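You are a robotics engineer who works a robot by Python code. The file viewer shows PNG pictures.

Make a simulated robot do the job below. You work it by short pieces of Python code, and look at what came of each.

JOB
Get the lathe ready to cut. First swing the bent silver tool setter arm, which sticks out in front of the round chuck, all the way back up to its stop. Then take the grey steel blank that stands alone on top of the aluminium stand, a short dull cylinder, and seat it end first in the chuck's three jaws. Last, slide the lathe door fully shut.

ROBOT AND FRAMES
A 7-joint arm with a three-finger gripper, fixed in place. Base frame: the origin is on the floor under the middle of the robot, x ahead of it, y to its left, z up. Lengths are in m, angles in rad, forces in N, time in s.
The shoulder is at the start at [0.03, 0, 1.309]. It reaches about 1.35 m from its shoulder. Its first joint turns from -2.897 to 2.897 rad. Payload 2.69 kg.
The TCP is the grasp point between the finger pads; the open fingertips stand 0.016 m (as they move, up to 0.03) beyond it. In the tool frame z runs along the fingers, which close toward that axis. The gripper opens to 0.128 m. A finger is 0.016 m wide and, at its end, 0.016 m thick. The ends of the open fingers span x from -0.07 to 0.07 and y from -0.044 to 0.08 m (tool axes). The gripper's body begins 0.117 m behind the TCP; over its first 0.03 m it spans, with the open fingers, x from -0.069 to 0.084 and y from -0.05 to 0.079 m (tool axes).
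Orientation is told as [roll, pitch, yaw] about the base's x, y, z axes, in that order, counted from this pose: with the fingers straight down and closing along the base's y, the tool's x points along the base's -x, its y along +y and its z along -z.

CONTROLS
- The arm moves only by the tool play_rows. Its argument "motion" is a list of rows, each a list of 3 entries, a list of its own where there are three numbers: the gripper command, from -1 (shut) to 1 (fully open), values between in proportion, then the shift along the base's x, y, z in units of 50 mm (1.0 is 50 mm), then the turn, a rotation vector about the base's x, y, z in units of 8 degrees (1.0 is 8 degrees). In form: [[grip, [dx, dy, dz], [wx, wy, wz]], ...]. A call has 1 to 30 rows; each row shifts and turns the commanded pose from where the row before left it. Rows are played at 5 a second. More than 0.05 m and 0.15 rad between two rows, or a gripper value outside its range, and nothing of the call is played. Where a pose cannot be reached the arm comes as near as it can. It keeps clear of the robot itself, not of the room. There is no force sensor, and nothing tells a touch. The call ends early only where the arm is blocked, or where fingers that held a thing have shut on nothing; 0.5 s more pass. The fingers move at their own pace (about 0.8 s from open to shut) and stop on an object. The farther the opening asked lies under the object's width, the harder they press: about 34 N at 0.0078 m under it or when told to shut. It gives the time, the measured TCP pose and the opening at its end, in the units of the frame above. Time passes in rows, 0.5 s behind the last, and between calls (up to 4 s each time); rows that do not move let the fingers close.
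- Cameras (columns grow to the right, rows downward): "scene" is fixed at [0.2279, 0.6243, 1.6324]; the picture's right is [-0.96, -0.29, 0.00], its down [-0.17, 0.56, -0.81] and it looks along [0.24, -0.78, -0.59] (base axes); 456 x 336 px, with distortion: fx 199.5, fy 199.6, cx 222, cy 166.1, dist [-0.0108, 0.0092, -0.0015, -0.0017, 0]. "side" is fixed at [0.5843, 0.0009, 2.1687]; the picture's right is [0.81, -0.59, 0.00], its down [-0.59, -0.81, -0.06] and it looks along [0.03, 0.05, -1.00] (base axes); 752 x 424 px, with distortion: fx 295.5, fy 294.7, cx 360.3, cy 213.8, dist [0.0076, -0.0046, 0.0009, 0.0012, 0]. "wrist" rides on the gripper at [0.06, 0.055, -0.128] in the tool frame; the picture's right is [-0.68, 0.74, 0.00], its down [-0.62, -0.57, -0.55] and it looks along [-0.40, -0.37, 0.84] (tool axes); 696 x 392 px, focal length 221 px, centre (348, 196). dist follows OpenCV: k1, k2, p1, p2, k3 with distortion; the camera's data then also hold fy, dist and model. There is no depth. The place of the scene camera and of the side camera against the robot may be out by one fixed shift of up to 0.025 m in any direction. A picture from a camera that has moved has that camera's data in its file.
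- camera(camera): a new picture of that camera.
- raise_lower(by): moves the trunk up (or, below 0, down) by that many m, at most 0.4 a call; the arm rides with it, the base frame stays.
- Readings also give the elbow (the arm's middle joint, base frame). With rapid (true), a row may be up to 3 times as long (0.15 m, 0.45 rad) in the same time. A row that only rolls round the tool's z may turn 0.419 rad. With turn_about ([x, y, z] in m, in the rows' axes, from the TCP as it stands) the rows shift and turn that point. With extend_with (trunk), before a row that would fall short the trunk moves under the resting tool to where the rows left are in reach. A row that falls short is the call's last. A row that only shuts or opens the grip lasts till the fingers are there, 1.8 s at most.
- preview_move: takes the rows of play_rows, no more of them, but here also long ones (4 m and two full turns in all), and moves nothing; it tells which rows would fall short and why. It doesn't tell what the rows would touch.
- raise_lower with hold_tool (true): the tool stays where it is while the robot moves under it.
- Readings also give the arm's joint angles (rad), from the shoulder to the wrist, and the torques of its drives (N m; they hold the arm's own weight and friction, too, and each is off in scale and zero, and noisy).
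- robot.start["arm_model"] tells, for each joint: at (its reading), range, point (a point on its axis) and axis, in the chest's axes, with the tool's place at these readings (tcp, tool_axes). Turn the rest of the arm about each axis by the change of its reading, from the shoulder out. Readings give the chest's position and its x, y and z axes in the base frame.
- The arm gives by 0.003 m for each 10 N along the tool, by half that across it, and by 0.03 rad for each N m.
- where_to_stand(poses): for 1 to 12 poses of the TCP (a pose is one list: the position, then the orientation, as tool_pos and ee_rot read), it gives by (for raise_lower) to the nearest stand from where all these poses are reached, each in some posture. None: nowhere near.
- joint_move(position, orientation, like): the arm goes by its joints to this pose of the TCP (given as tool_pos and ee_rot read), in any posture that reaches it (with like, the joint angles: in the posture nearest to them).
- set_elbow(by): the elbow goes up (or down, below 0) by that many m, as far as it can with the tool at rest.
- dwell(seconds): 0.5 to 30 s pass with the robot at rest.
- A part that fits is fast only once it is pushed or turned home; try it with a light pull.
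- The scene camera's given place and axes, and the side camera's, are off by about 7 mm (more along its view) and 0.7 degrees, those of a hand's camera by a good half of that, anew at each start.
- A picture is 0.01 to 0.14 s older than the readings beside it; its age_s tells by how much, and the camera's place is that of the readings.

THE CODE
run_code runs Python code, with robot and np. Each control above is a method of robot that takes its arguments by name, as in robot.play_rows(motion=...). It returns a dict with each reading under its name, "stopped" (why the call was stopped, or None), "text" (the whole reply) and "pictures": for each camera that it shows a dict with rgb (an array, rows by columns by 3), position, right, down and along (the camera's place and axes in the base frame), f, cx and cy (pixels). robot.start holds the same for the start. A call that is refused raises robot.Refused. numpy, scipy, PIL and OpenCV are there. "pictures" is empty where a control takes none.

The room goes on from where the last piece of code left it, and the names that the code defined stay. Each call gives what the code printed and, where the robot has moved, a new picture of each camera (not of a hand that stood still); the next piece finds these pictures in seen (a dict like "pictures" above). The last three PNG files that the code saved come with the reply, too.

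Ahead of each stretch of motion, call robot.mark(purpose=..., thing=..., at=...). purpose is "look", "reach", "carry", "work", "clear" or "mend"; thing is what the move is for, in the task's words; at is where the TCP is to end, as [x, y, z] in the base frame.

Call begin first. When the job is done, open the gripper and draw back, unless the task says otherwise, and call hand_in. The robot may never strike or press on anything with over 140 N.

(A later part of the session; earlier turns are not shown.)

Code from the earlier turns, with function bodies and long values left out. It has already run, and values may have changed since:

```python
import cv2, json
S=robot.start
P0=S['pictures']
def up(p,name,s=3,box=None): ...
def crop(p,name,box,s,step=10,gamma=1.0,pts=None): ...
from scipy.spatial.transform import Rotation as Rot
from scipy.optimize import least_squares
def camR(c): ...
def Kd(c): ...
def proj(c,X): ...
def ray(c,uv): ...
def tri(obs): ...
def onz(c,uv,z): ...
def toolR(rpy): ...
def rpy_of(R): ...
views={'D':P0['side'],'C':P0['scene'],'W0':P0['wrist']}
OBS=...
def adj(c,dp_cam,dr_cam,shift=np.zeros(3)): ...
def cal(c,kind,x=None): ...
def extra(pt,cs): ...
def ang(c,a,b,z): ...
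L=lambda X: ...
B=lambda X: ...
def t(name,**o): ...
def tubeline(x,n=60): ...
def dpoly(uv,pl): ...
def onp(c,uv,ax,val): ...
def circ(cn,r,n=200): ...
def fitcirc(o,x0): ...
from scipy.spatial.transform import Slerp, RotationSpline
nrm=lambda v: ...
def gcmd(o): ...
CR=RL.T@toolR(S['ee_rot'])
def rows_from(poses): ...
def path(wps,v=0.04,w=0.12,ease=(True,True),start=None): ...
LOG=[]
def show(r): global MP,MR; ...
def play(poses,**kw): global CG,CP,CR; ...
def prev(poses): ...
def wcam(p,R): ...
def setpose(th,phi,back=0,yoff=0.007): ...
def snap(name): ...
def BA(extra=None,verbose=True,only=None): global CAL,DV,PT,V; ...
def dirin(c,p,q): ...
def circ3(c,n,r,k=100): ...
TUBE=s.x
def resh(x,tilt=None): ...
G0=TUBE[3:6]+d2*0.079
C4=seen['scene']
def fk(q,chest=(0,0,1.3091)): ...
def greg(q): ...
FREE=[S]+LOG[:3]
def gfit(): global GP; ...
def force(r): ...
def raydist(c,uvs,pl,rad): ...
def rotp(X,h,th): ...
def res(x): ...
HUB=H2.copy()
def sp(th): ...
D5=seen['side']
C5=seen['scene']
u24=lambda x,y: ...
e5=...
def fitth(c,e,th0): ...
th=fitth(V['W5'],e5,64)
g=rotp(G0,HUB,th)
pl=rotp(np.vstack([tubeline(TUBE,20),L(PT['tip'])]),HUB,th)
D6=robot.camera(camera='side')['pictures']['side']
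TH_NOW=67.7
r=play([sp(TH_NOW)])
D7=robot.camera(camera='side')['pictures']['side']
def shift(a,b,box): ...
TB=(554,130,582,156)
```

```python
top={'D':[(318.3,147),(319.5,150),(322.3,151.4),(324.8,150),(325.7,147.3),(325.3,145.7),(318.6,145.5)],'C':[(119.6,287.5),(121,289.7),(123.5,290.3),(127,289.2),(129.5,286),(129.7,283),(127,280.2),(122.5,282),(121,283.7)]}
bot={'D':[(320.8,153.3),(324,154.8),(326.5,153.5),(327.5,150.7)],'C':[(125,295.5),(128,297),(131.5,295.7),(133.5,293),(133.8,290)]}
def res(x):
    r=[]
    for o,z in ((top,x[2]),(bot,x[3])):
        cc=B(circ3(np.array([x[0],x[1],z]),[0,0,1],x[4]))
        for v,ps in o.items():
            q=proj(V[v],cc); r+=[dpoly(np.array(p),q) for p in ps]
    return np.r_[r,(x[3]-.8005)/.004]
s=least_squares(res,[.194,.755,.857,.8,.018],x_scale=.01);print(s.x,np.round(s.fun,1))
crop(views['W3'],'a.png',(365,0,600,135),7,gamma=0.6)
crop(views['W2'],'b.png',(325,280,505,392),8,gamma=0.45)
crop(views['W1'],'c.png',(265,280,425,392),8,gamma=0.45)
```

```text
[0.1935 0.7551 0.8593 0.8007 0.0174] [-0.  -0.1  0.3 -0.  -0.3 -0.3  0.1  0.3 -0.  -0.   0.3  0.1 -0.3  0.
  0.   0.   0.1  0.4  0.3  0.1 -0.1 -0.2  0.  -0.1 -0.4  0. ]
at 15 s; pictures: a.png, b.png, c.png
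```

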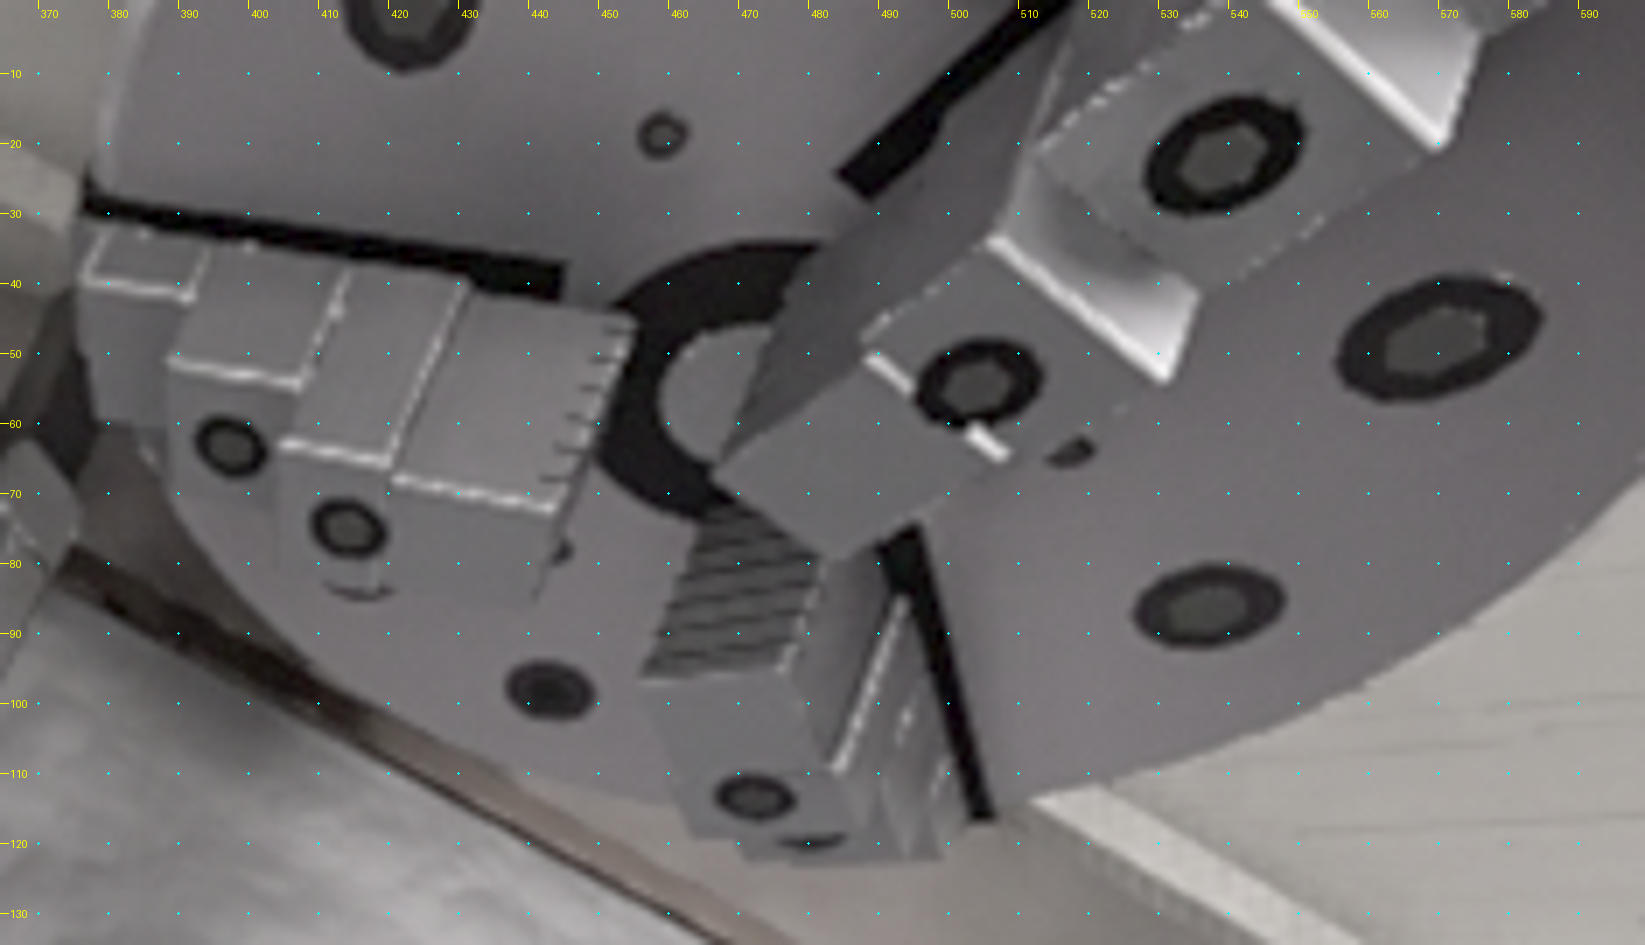

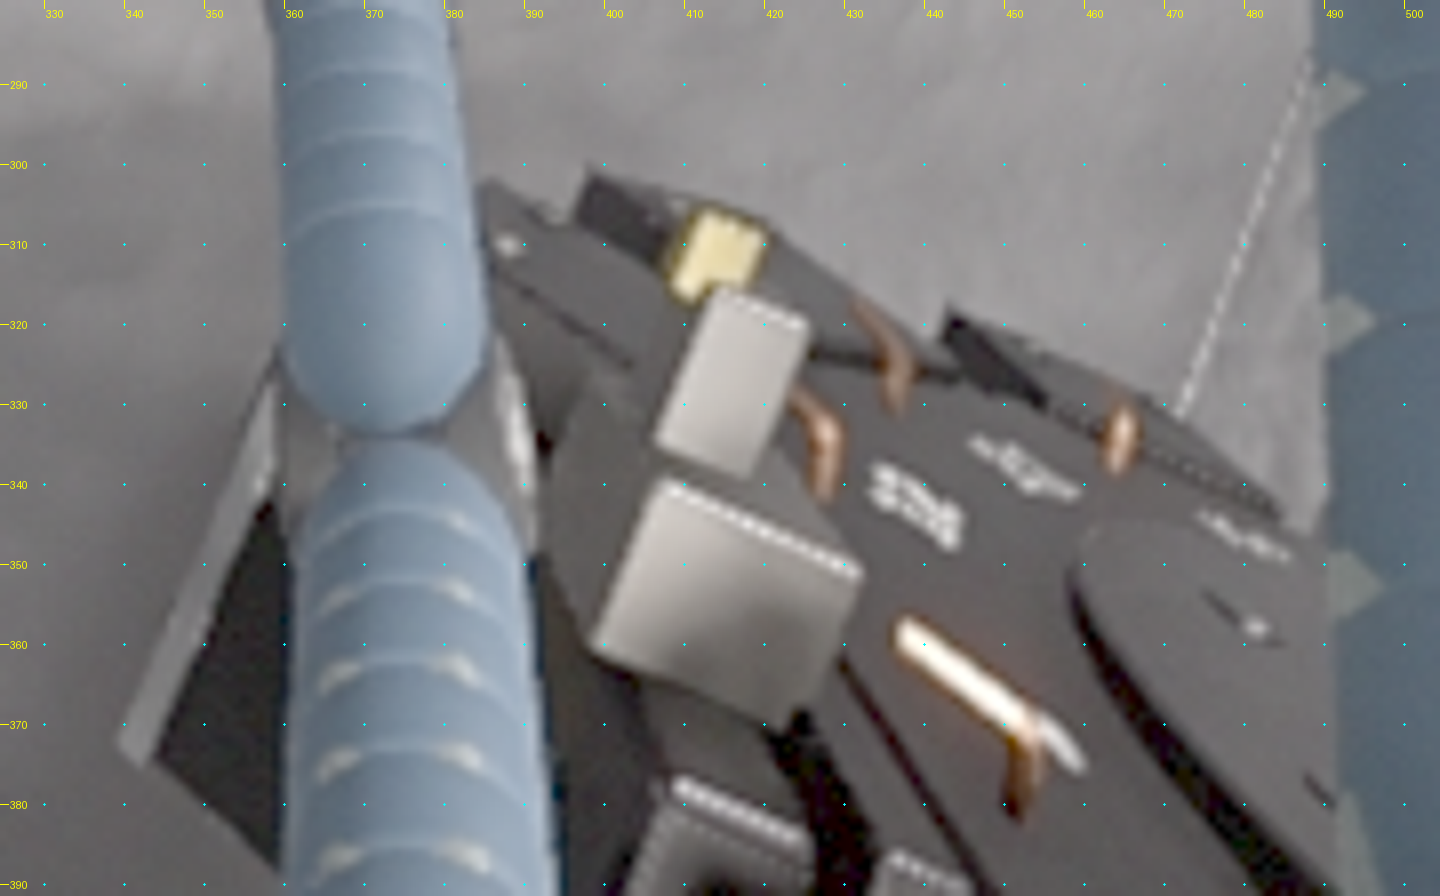

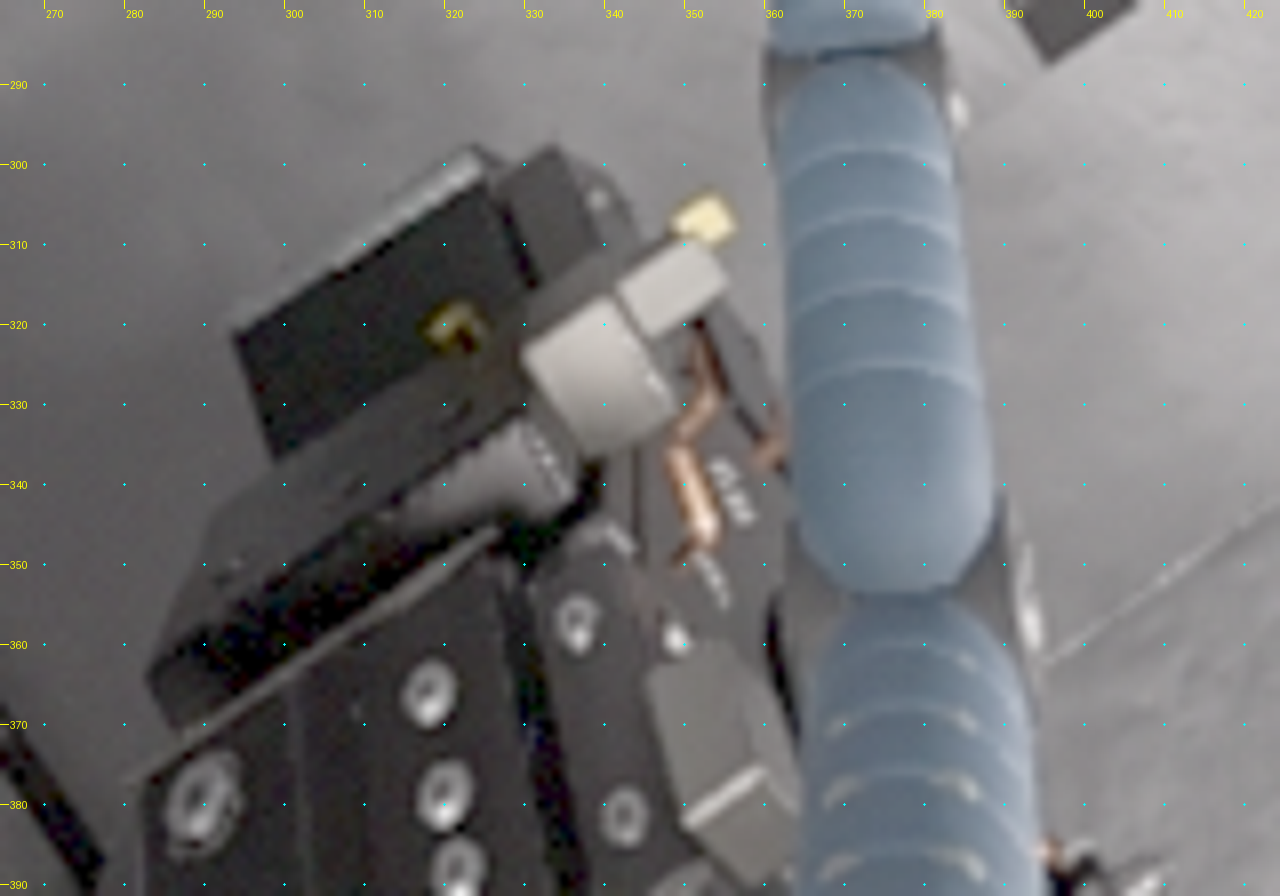

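```python
for k,uv in dict(bA=(569.7,48),bB=(537.2,86.2),bC=(443.1,98.3),s1=(459.2,19),jTi=(504.5,54.4),jTo=(539.5,21.7),jFi=(414.4,75),jFo=(397.5,63.3),jBi=(472.3,113.5),fd1=u24(843.5,212)).items(): OBS[k]['W3']=uv
OBS['fd2'].update(W4=(189.8,241.8),W5=u24(333,638)); OBS['fd3'].update(W4=u24(207,850))
OBS['wd']=dict(W2=(566.3,119.7),W3=u24(1445,315),D=(1428/2.2-.5,361/2.2-.5))
OBS['sd']=dict(W2=(553.6,148.6),W3=u24(1408,391.5),D=(1458/2.2-.5,400/2.2-.5),W5=u24(1006.5,760.5))
OBS['sk1']=dict(W4=u24(1101,21),W5=u24(889,254)); OBS['sk2']=dict(W4=u24(1460,199),W5=u24(1209,504))
del OBS['collar']['W0']
BA(extra,only=['bA','bB','bC','bE','s1','jTi','jTo','jFi','jFo','jBi','fd1','fd2','fd3','wd','sd','ins','blank','st0'])
AX=np.mean([L(PT[k]) for k in('jTi','jFi','jBi')],0);print('axis',AX)
TP=[t('holder c1',W2=(399,360.5),W1=(329.7,323.5)),t('holder c2',W2=(407.5,339.5),W1=(340,316.5)),t('holder c3',W2=(432,351),W1=(349,330)),
t('holder low',W2=(398,325),W1=(338,310)),
t('blk c1',W2=(339.5,372),W1=(293.3,319.5)),t('blk c1b',W2=(342.5,375),W1=(293.7,321.5)),t('blk c2',W2=(385.5,302),W1=(333.7,298)),t('screw',W2=(388,310),W1=(339.2,304.3)),L(PT['ins'])]
for X in TP: print(X-AX,np.hypot(*(X-AX)[[0,2]]))
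for nm,a,b in [('F front1',(443.7,72.3),(426,58)),('F back',(455.5,45),(436,35.5)),('B front1',(456,96.5),(436.5,80.5)),('B front2',(476,95),(452.5,79)),('T front1',(466,66.5),(442.3,54.5))]:
    X=t(nm,W3=a,W2=b);print(X-AX)
t('F front1',W3=(443.7,72.3),W2=(426,58),W1=(445,180.7));t('F back',W3=(455.5,45),W2=(436,35.5),W1=(459.3,171.7));t('T front',W3=(466,66.5),W2=(442.3,54.5),W1=(454.5,185.5))
```

```text
cost 19.679871057214537
[[-0.0003 -0.0017  0.0061  0.0045  0.0052  0.0055]
 [-0.0003 -0.0005 -0.0006  0.0036  0.0035  0.0051]
 [ 0.0026 -0.0017 -0.0061  0.0026  0.0029  0.0026]
 [ 0.0003 -0.0007  0.001   0.0035  0.0038  0.0051]
 [ 0.0008 -0.0028 -0.0085  0.0043  0.0035  0.0027]
 [-0.0011  0.0005 -0.0007  0.0013  0.0016  0.003 ]
 [ 0.0061  0.0092  0.0051  0.0024  0.0025  0.002 ]]
[[ 0.0002 -0.     -0.0001  0.0004 -0.0013 -0.0002]
 [-0.0003  0.0003  0.0002  0.001   0.0016 -0.0005]
 [-0.0001 -0.0002  0.     -0.0009  0.0009  0.0004]
 [-0.     -0.     -0.0001 -0.0002  0.      0.0002]
 [ 0.0001  0.0002 -0.      0.0004 -0.0005  0.0006]
 [ 0.     -0.0001 -0.     -0.0002 -0.0001 -0.0002]
 [ 0.      0.      0.     -0.      0.     -0.    ]]
st0 [0.3053 0.6876 0.7997] [0.003  0.0024 0.0056] {'D': (-0.3, 0.1), 'W0': (-0.0, 0.0), 'C': (-0.2, -0.2)}
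blank [0.1948 0.7547 0.855 ] [0.0035 0.003  0.0066] {'D': (0.1, -0.4), 'C': (0.3, -0.0)}
ins [0.9483 0.2489 1.1656] [0.002  0.0027 0.0029] {'D': (-0.1, 0.2), 'W0': (-0.1, -0.1), 'C': (-0.2, -0.3), 'W2': (0.0, -0.1), 'W1': (0.0, 0.1)}
bA [0.9327 0.6025 1.1731] [0.0028 0.0021 0.0025] {'W2': (-0.1, -0.0), 'W1': (-0.1, -0.0), 'W0': (0.1, 0.1), 'W3': (0.1, 0.0)}
bB [0.9787 0.6012 1.146 ] [0.0033 0.0021 0.0025] {'W2': (-0.1, -0.1), 'W1': (-0.2, -0.1), 'W0': (-0.0, 0.5), 'W3': (0.0, -0.0)}
bC [0.98   0.6027 1.0268] [0.0059 0.0021 0.0039] {'W2': (0.0, 0.1), 'W1': (-0.0, 0.0), 'W3': (-0.0, -0.1)}
bE [0.8297 0.6029 1.0602] [0.0067 0.0021 0.0058] {'W1': (0.0, 0.0), 'W0': (-0.0, -0.0)}
s1 [0.8646 0.6037 1.0861] [0.003  0.002  0.0027] {'W2': (0.1, 0.0), 'W1': (-0.0, 0.2), 'W0': (0.1, -0.2), 'W3': (-0.1, -0.0)}
jTi [0.8861 0.5631 1.1355] [0.0032 0.002  0.0026] {'W2': (-0.1, -0.1), 'W1': (0.1, 0.1), 'W3': (0.0, 0.0)}
jTo [0.8725 0.575  1.1591] [0.0026 0.002  0.0025] {'W2': (0.0, -0.1), 'W1': (-0.1, 0.1), 'W0': (0.2, -0.2), 'W3': (0.0, 0.1)}
jFi [0.8856 0.5629 1.0378] [0.0044 0.0019 0.0036] {'W2': (0.0, -0.0), 'W1': (0.0, 0.0), 'W3': (-0.0, 0.0)}
jFo [0.8723 0.5753 1.014 ] [0.0045 0.0019 0.0039] {'W2': (-0.1, -0.0), 'W1': (0.1, 0.1), 'W3': (-0.0, 0.0)}
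jBi [0.968  0.5606 1.0873] [0.0047 0.0021 0.0031] {'W2': (0.0, 0.0), 'W1': (-0.0, 0.0), 'W3': (-0.0, -0.0)}
fd1 [0.9397 0.627  0.8266] [0.0057 0.002  0.0059] {'W2': (0.1, -0.0), 'W1': (-0.0, -0.2), 'W0': (-0.1, 0.1), 'W3': (-0.0, 0.1)}
fd2 [0.9392 0.3387 0.8234] [0.0024 0.0021 0.0038] {'W2': (-0.1, -0.0), 'W1': (0.0, 0.2), 'W0': (0.0, -0.1), 'D': (0.1, -0.1), 'W4': (0.1, 0.0), 'W5': (-0.1, -0.1)}
fd3 [0.9366 0.0482 0.8237] [0.0021 0.0032 0.0047] {'W2': (-0.2, -0.1), 'W1': (-0.0, 0.0), 'D': (0.2, -0.1), 'W4': (0.1, 0.1)}
wd [1.3341 0.7653 1.1999] [0.0038 0.0029 0.0028] {'W2': (0.0, -0.1), 'W3': (-0.1, -0.1), 'D': (0.1, 0.2)}
sd [1.3939 0.7163 1.1894] [0.0036 0.003  0.0029] {'W2': (-0.1, -0.0), 'W3': (0.0, 0.1), 'D': (-0.1, 0.0), 'W5': (0.1, 0.0)}
axis [0.9133 0.5622 1.0869]
holder c1 [0.933  0.2005 1.1754] [array([-0.1,  0. ]), array([0.2, 0. ])]
holder c2 [0.9332 0.2233 1.1755] [array([-0.1,  0.1]), array([0.3, 0. ])]
holder c3 [0.9497 0.2245 1.197 ] [array([ 0.2, -0.1]), array([-0.4,  0. ])]
holder low [0.9582 0.2205 1.15  ] [array([-0.8,  0.4]), array([1.5, 0.2])]
blk c1 [0.9851 0.107  1.0881] [array([0.7, 0. ]), array([-0.9, -0.6])]
blk c1b [0.9842 0.108  1.0945] [array([0.5, 0. ]), array([-0.6, -0.4])]
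blk c2 [1.0122 0.2161 1.0946] [array([-3. ,  1.4]), array([4.9, 0.7])]
screw [1.0167 0.2115 1.1048] [array([-0.,  0.]), array([0., 0.])]
[ 0.0197 -0.3617  0.0885] 0.09069297544629172
[ 0.0199 -0.3389  0.0886] 0.09082325649000281
[ 0.0364 -0.3377  0.1102] 0.11605316890733652
[ 0.0449 -0.3417  0.0632] 0.07753121591140992
[ 0.0718 -0.4552  0.0013] 0.07181825670722744
[ 0.0709 -0.4543  0.0076] 0.07134923931345429
[ 0.0989 -0.3461  0.0078] 0.09924082935324781
[ 0.1034 -0.3507  0.018 ] 0.1049776806511416
[ 0.0351 -0.3133  0.0787] 0.08619432244122183
F front1 [0.899  0.5715 1.0686] [array([ 0.2, -0.4]), array([-0.3,  0.4])]
[-0.0142  0.0093 -0.0183]
F back [0.8957 0.6064 1.0717] [array([ 0. , -0.2]), array([-0. ,  0.2])]
[-0.0176  0.0442 -0.0152]
B front1 [0.9429 0.5708 1.0698] [array([ 0.1, -0.1]), array([-0.1,  0.1])]
[ 0.0297  0.0086 -0.017 ]
B front2 [0.9448 0.5709 1.0943] [array([ 0.1, -0.2]), array([-0.2,  0.2])]
[0.0316 0.0087 0.0075]
T front1 [0.8928 0.5654 1.0978] [array([-0.1,  0.3]), array([ 0.2, -0.4])]
[-0.0204  0.0032  0.0109]
F front1 [0.8933 0.5653 1.073 ] [array([ 0.3, -0.3]), array([-0.5,  0.3]), array([0.1, 0. ])]
F back [0.8957 0.6065 1.0717] [array([ 0. , -0.2]), array([-0.1,  0.2]), array([0., 0.])]
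T front [0.8969 0.5698 1.0951] [array([-0.2,  0.3]), array([ 0.4, -0.3]), array([-0.2, -0.2])]
at 15 s; pictures: none, as the robot has not moved
```

```python
def wristpts(q,chest,hw=.053,rad=.042):
    P,A,tcp,R=fk(q,chest); return np.vstack([circ3(P[5]+s*hw*A[5],A[5],rad,40) for s in(-1,1)]+[P[5]])
w=wristpts(S['joint angles'],S['chest position'])
crop(P0['side'],'a.png',(300,220,420,335),10,gamma=0.7,pts=proj(V['D'],B(w)))
r=LOG[3]; w=wristpts(r['joint angles'],r['chest position'])
crop(C4,'b.png',(110,10,200,110),12,gamma=0.7,pts=proj(V['C'],B(w)))
crop(P0['wrist'],'c.png',(205,270,325,392),10,gamma=0.4)
```

```text
at 15 s; pictures: a.png, b.png, c.png
```

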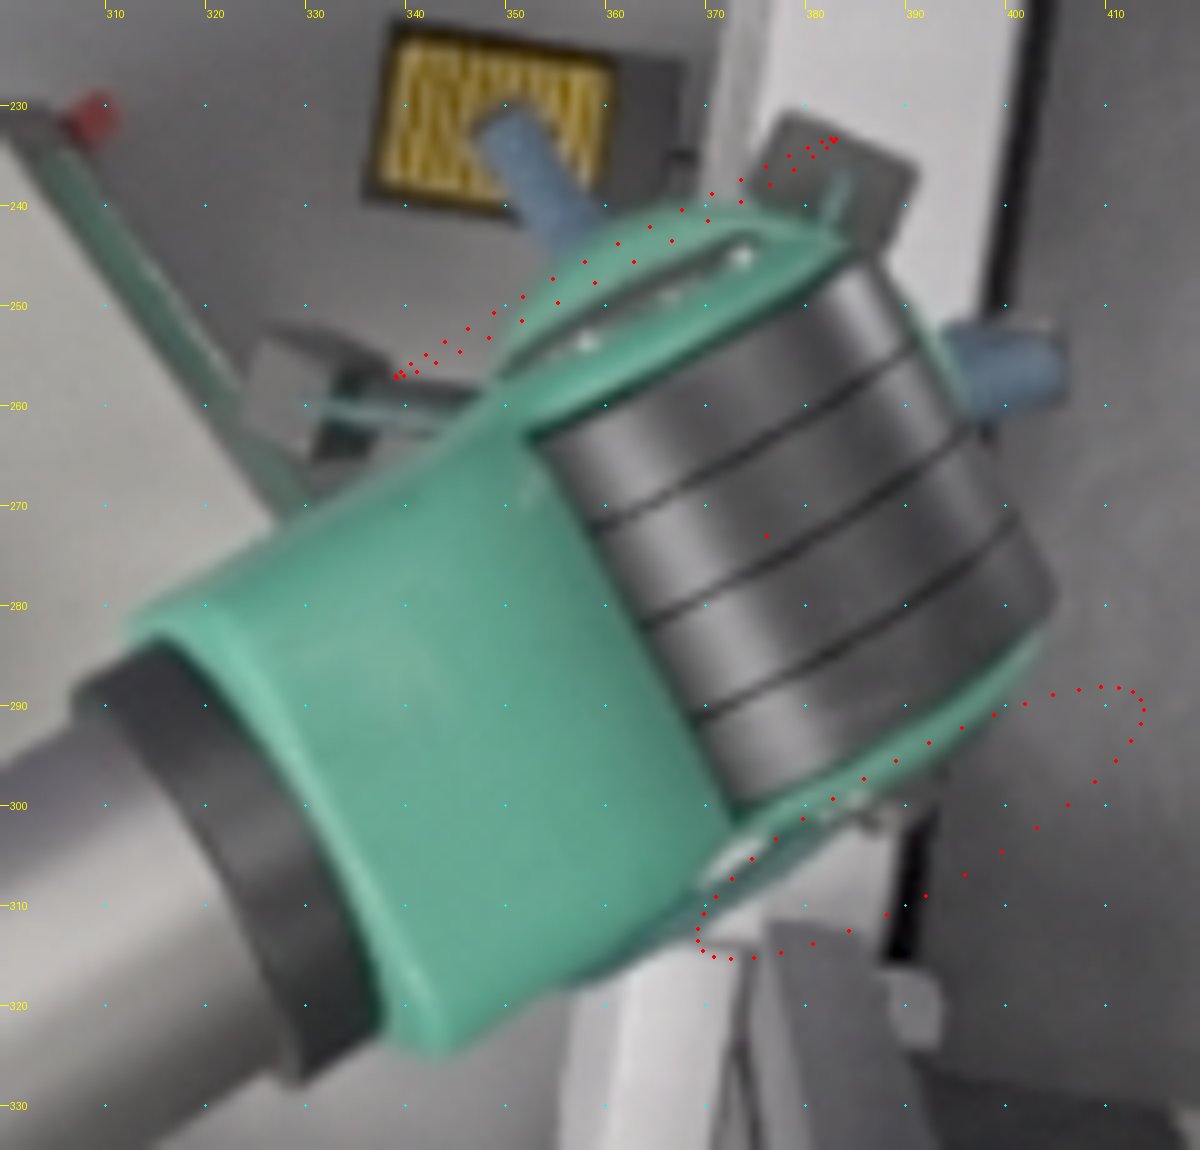

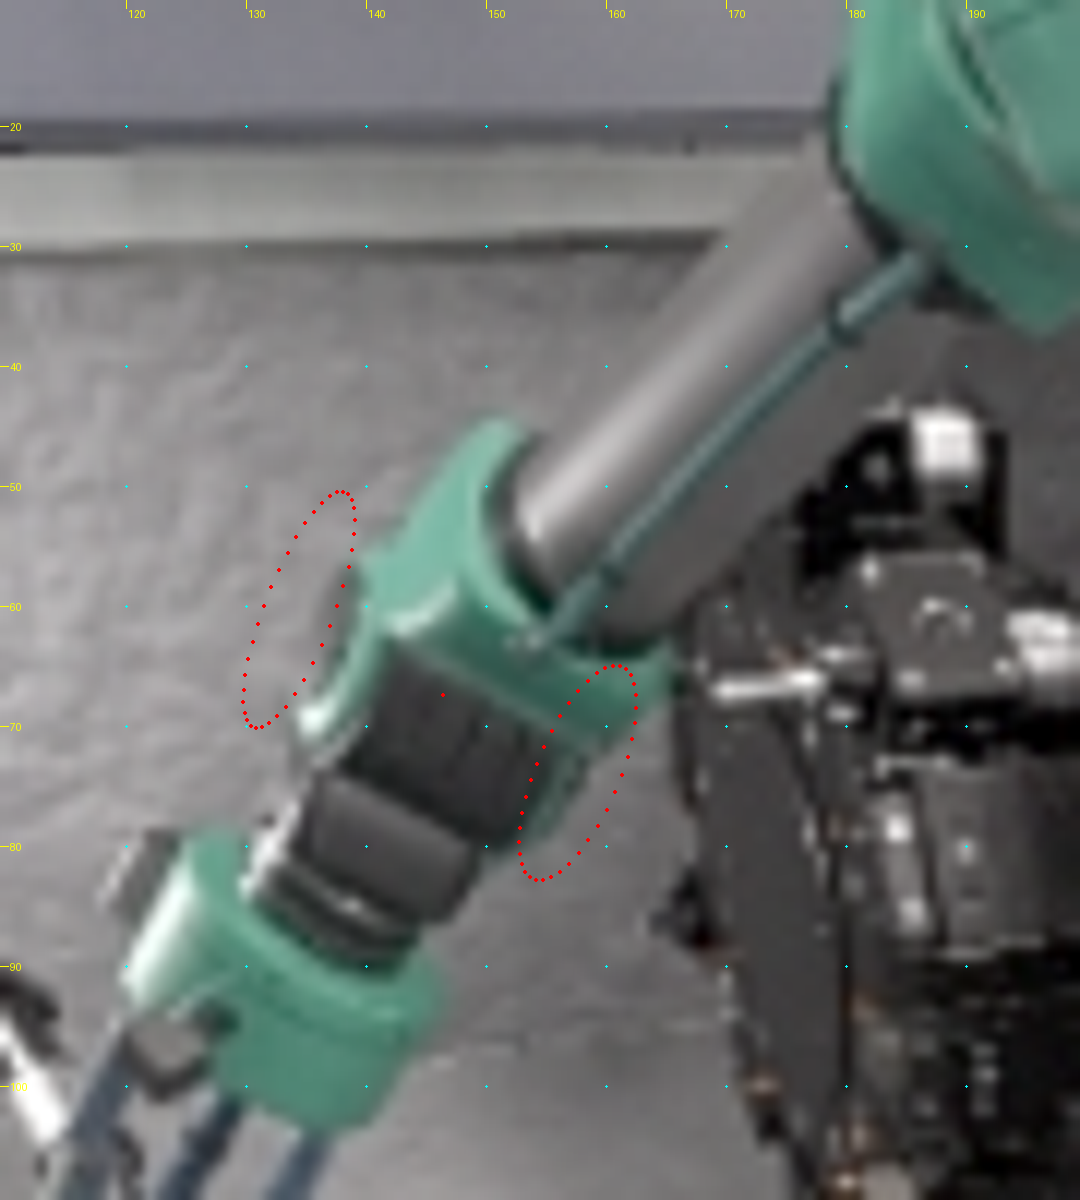

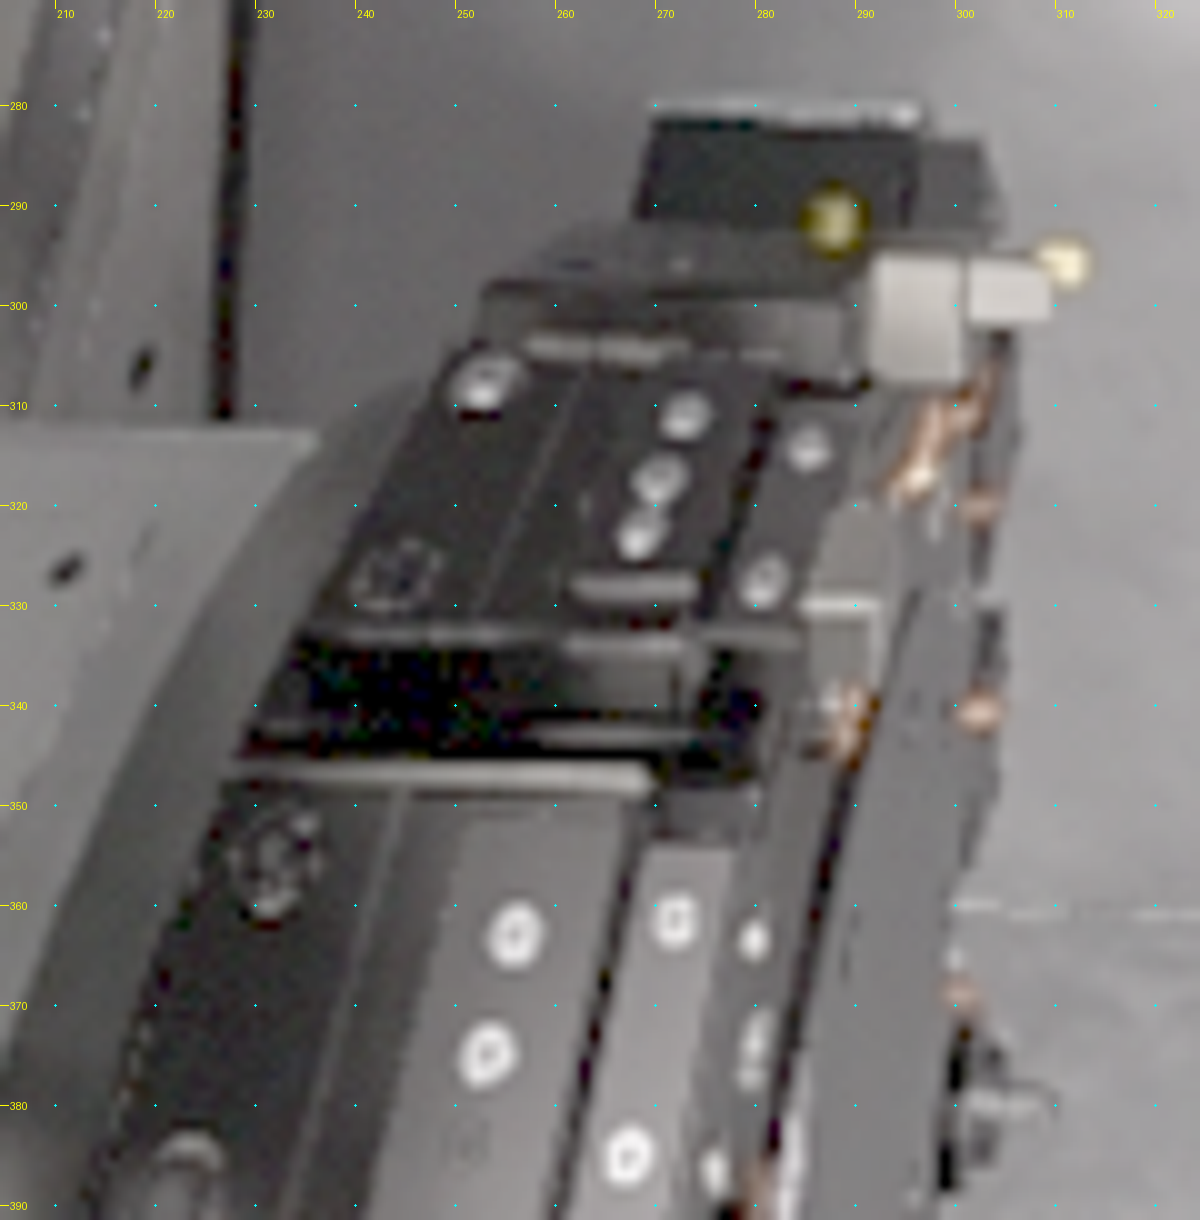

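```python
def boxd(P,lo,hi):
    d=np.maximum(np.maximum(np.array(lo)-P,P-np.array(hi)),0); return np.linalg.norm(d,axis=1)
def cyld(P,c,r,b0,b1):
    return np.hypot(np.maximum(np.hypot(P[:,0]-c[0],P[:,2]-c[1])-r,0),np.maximum(np.maximum(b0-P[:,1],P[:,1]-b1),0))
SETP=rotp(np.vstack([tubeline(TUBE,15),np.linspace(TUBE[6:9],L(PT['tip']),8)]),HUB,65.5)
def env(ds=0):
  return dict(door=lambda P:np.minimum(boxd(P,[.51,.632-ds,.74],[.62,1.5-ds,1.75]),boxd(P,[.54,.632-ds,1.68],[1.3,1.5,1.76])),
  key=lambda P:boxd(P,[.58,.59-ds,1.51],[.66,.66-ds,1.54]),handle=lambda P:boxd(P,[.455,.705-ds,.88],[.54,.745-ds,1.67]),
  pillar=lambda P:np.minimum(boxd(P,[.535,-1,.73],[.62,.037,1.8]),boxd(P,[.6,-1,.73],[.8,.01,1.8])),roof=lambda P:boxd(P,[.54,-1,1.62],[1.5,.037,1.8]),sill=lambda P:boxd(P,[.48,-.3,0],[.62,1.5,.74]),
  wall=lambda P:boxd(P,[.6,.766,0],[2,1,1.7]),chuck=lambda P:np.minimum(cyld(P,AX[[0,2]],.128,.6,.77),cyld(P,AX[[0,2]],.11,.56,.77)),
  turret=lambda P:np.minimum(cyld(P,AX[[0,2]]+.36*np.array([.866,.5]),.292,.08,.225),np.linalg.norm(P-L(PT['ins']),axis=1)-.008),
  stand=lambda P:boxd(P,[-.4,.687,0],[.305,1.4,.80]),setter=lambda P:np.linalg.norm(P[:,None]-SETP,axis=2).min(1)-.018,
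  panel=lambda P:boxd(P,[.36,-.6,1.15],[.55,-.02,1.9]))
def ikstep(q,p,R,chest):
    q=np.array(q,float); W=np.array([1,1,1,1,1,1,1.])
    for _ in range(30):
        P,A,tcp,Rm=fk(q,chest); e=np.r_[p-tcp,Rot.from_matrix(R@Rm.T).as_rotvec()]
        if np.linalg.norm(e)<1e-5: break
        J=np.c_[np.cross(A,tcp-P),A].T; dq=J.T@np.linalg.solve(J@J.T+1e-5*np.eye(6),e); q+=dq*min(1,.2/np.abs(dq).max())
    return q
def body(q,chest,g):
    P,A,tcp,R=fk(q,chest); s=[]
    for an in np.radians([90,210,330]):
        u=np.array([np.cos(an),np.sin(an),0])
        for z,rr,rad in ((.02,g/2+.008,.009),(0,g/2+.01,.012),(-.03,g/2+.012,.014),(-.07,g/4+.028,.014)): s.append((*(tcp+R@(u*rr+[0,0,z])),rad,0))
    for c,rad in (([0,0,-.14],.056),([0,0,-.175],.056),([0,0,-.23],.04),([0,0,-.28],.052),([.065,.06,-.135],.028),([-.056,.033,-.15],.03)): s.append((*(tcp+R@c),rad,1))
    for f in np.linspace(0,.85,8): s.append((*(P[4]+(P[5]-P[4])*f),.048,2))
    for f in np.linspace(0,1,5): s.append((*(P[3]+(P[4]-P[3])*f),.075-.015*f,3)); s.append((*(P[2]+(P[3]-P[2])*f),.085,4))
    return np.array(s)
def check(ps,dss=None,r=None,chestz=None,verbose=False):
    r=r or LOG[-1]; q=r['joint angles']; chest=np.array(r['chest position']); best={}
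    if chestz: chest[2]=chestz
    for i,(p,R,g) in enumerate(ps):
        q=ikstep(q,p,R,chest); s=body(q,chest,g)
        if verbose: print(i,np.round(p,3),np.round(q,2))
        for k,f in env(0 if dss is None else dss[i]).items():
            d=f(s[:,:3])-s[:,3]; j=d.argmin()
            if k not in best or d[j]<best[k][0]: best[k]=(round(float(d[j]),3),i,['finger','hand','forearm','elbow','upper'][int(s[j,4])])
    print({k:v for k,v in best.items() if v[0]<.12}); print('q end',q,'elbow',fk(q,chest)[0][3]); return {'joint angles':q,'chest position':chest}
def Rdown(yaw):
    y=np.array([np.cos(np.radians(yaw)),np.sin(np.radians(yaw)),0]);z=np.array([0,0,-1.]);return np.stack([np.cross(y,z),y,z],1)
def mix(Ra,Rb,f): return Slerp([0,1],Rot.from_matrix([Ra,Rb]))(f).as_matrix()
BL=np.array([.194,.755,.8585]); RB=Rdown(80)
p0=MP+[-.001,0,.001]; zt=CR[:,2]
rel=[(p0-.002*zt,CR,.057),(p0-.003*zt,CR,.057),(p0-.006*zt,CR,.057),(p0-.022*zt,CR,.057),(p0-.048*zt,CR,.06)]
ps=rel+path([(p0-.08*zt,CR,.07),(np.array([.745,.53,1.34]),mix(CR,RB,.1),.09),(np.array([.56,.46,1.23]),mix(CR,RB,.35),.1),(np.array([.33,.56,1.08]),mix(CR,RB,.7),.1),(BL+[0,0,.085],RB,.1)],v=.048,ease=(False,True),start=rel[-1])
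print(len(ps)); e=check(ps); prev(ps[:30])
c=cal(wcam(*ps[-1][:2]),'W'); print(proj(c,B([BL,BL-[0,0,.059]])))
```

```text
27
{'door': (0.036, 5, 'hand'), 'key': (0.021, 6, 'hand'), 'wall': (0.006, 0, 'finger'), 'chuck': (0.059, 0, 'finger'), 'stand': (0.115, 26, 'finger'), 'setter': (-0.004, 3, 'finger'), 'panel': (0.112, 8, 'upper')}
q end [-0.564   0.6329  0.4623  1.4423  0.0001  0.6041  1.5151] elbow [0.1196 0.4375 1.6167]
27 every row is in reach
[[352.5114 146.1667]
 [352.2503 128.7256]]
at 15 s; pictures: scene, wrist, side
```

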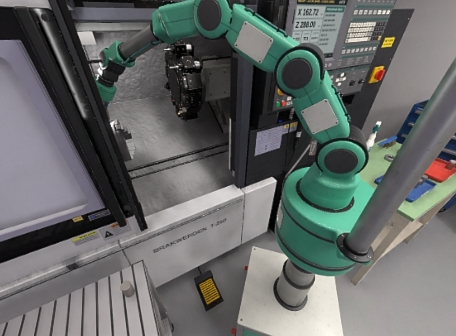

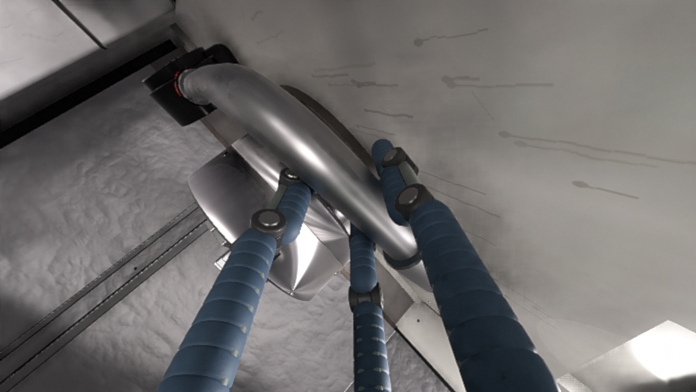

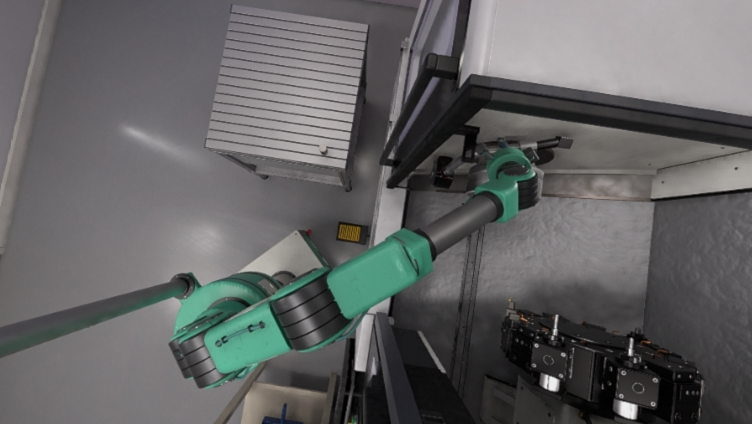

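```python
p0=MP+[-.001,0,.001]+.001*CR[:,1]; zt=CR[:,2]; Rs=CR.copy()
rel=[(p0-.002*zt,Rs,.058),(p0-.003*zt,Rs,.058),(p0-.004*zt,Rs,.058),(p0-.010*zt,Rs,.058),(p0-.028*zt,Rs,.058),(p0-.052*zt+[.004,0,0],Rs,.06),
     (p0-.070*zt+[.012,-.012,0],Rs,.065),(p0-.075*zt+[.012,-.04,0],Rs,.07),(p0-.075*zt+[.008,-.065,0],Rs,.072)]
ps=path([(np.array([.75,.51,1.32]),mix(Rs,RB,.1),.085),(np.array([.56,.45,1.22]),mix(Rs,RB,.35),.1),(np.array([.33,.56,1.08]),mix(Rs,RB,.7),.1),(BL+[0,0,.085],RB,.1)],v=.048,start=rel[-1])
check(rel+ps)
robot.mark(purpose='clear',thing='tool setter arm',at=B(rel[-1][0]).tolist())
r=play(rel); FREE.append(r); snap('W7')
D8=robot.camera(camera='side')['pictures']['side']; sh=shift(D7,D8,TB); print('setter shift px',sh)
if np.abs(sh).max()<1 and not r['stopped']:
    robot.mark(purpose='reach',thing='grey steel blank',at=B(BL+[0,0,.003]).tolist())
    r=play(ps); FREE.append(r); snap('W8'); up(views['W8'],'b.png',2.4)
up(views['W7'],'a.png',2.4)
```

```text
{'door': (0.046, 5, 'hand'), 'key': (0.034, 7, 'hand'), 'wall': (0.005, 0, 'finger'), 'chuck': (0.059, 0, 'finger'), 'stand': (0.115, 29, 'finger'), 'setter': (-0.004, 3, 'finger'), 'panel': (0.106, 11, 'upper')}
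q end [-0.564   0.639   0.4499  1.4506  0.0001  0.6021  1.5151] elbow [0.1198 0.4383 1.6174]
t 16.9 stopped None tcp [0.7989 0.6045 1.3437] err mm [ 0.2 -0.1 -0.2] rot err [-0.0004  0.0015 -0.0032] gap 0.0714
 q [0.244, 0.464, 0.328, 1.159, 0.59, 0.771, -0.075] tau [-0.48, -47.51, -31.35, -19.47, 0.52, -0.49, -0.42] elbow [0.3226 0.2001 1.718 ] chest z 1.3086
setter shift px [-0.0277 -0.0246]
t 21.7 stopped None tcp [0.1932 0.754  0.9422] err mm [-0.8 -1.  -1.3] rot err [-0.0041 -0.0003  0.0012] gap 0.1002
 q [-0.564, 0.627, 0.478, 1.433, -0.002, 0.606, 1.515] tau [-0.18, -46.66, -27.45, -12.94, -0.41, 0.13, -0.39] elbow [0.1172 0.4367 1.6172] chest z 1.3087
at 22 s; pictures: scene, wrist, side, b.png, a.png
```

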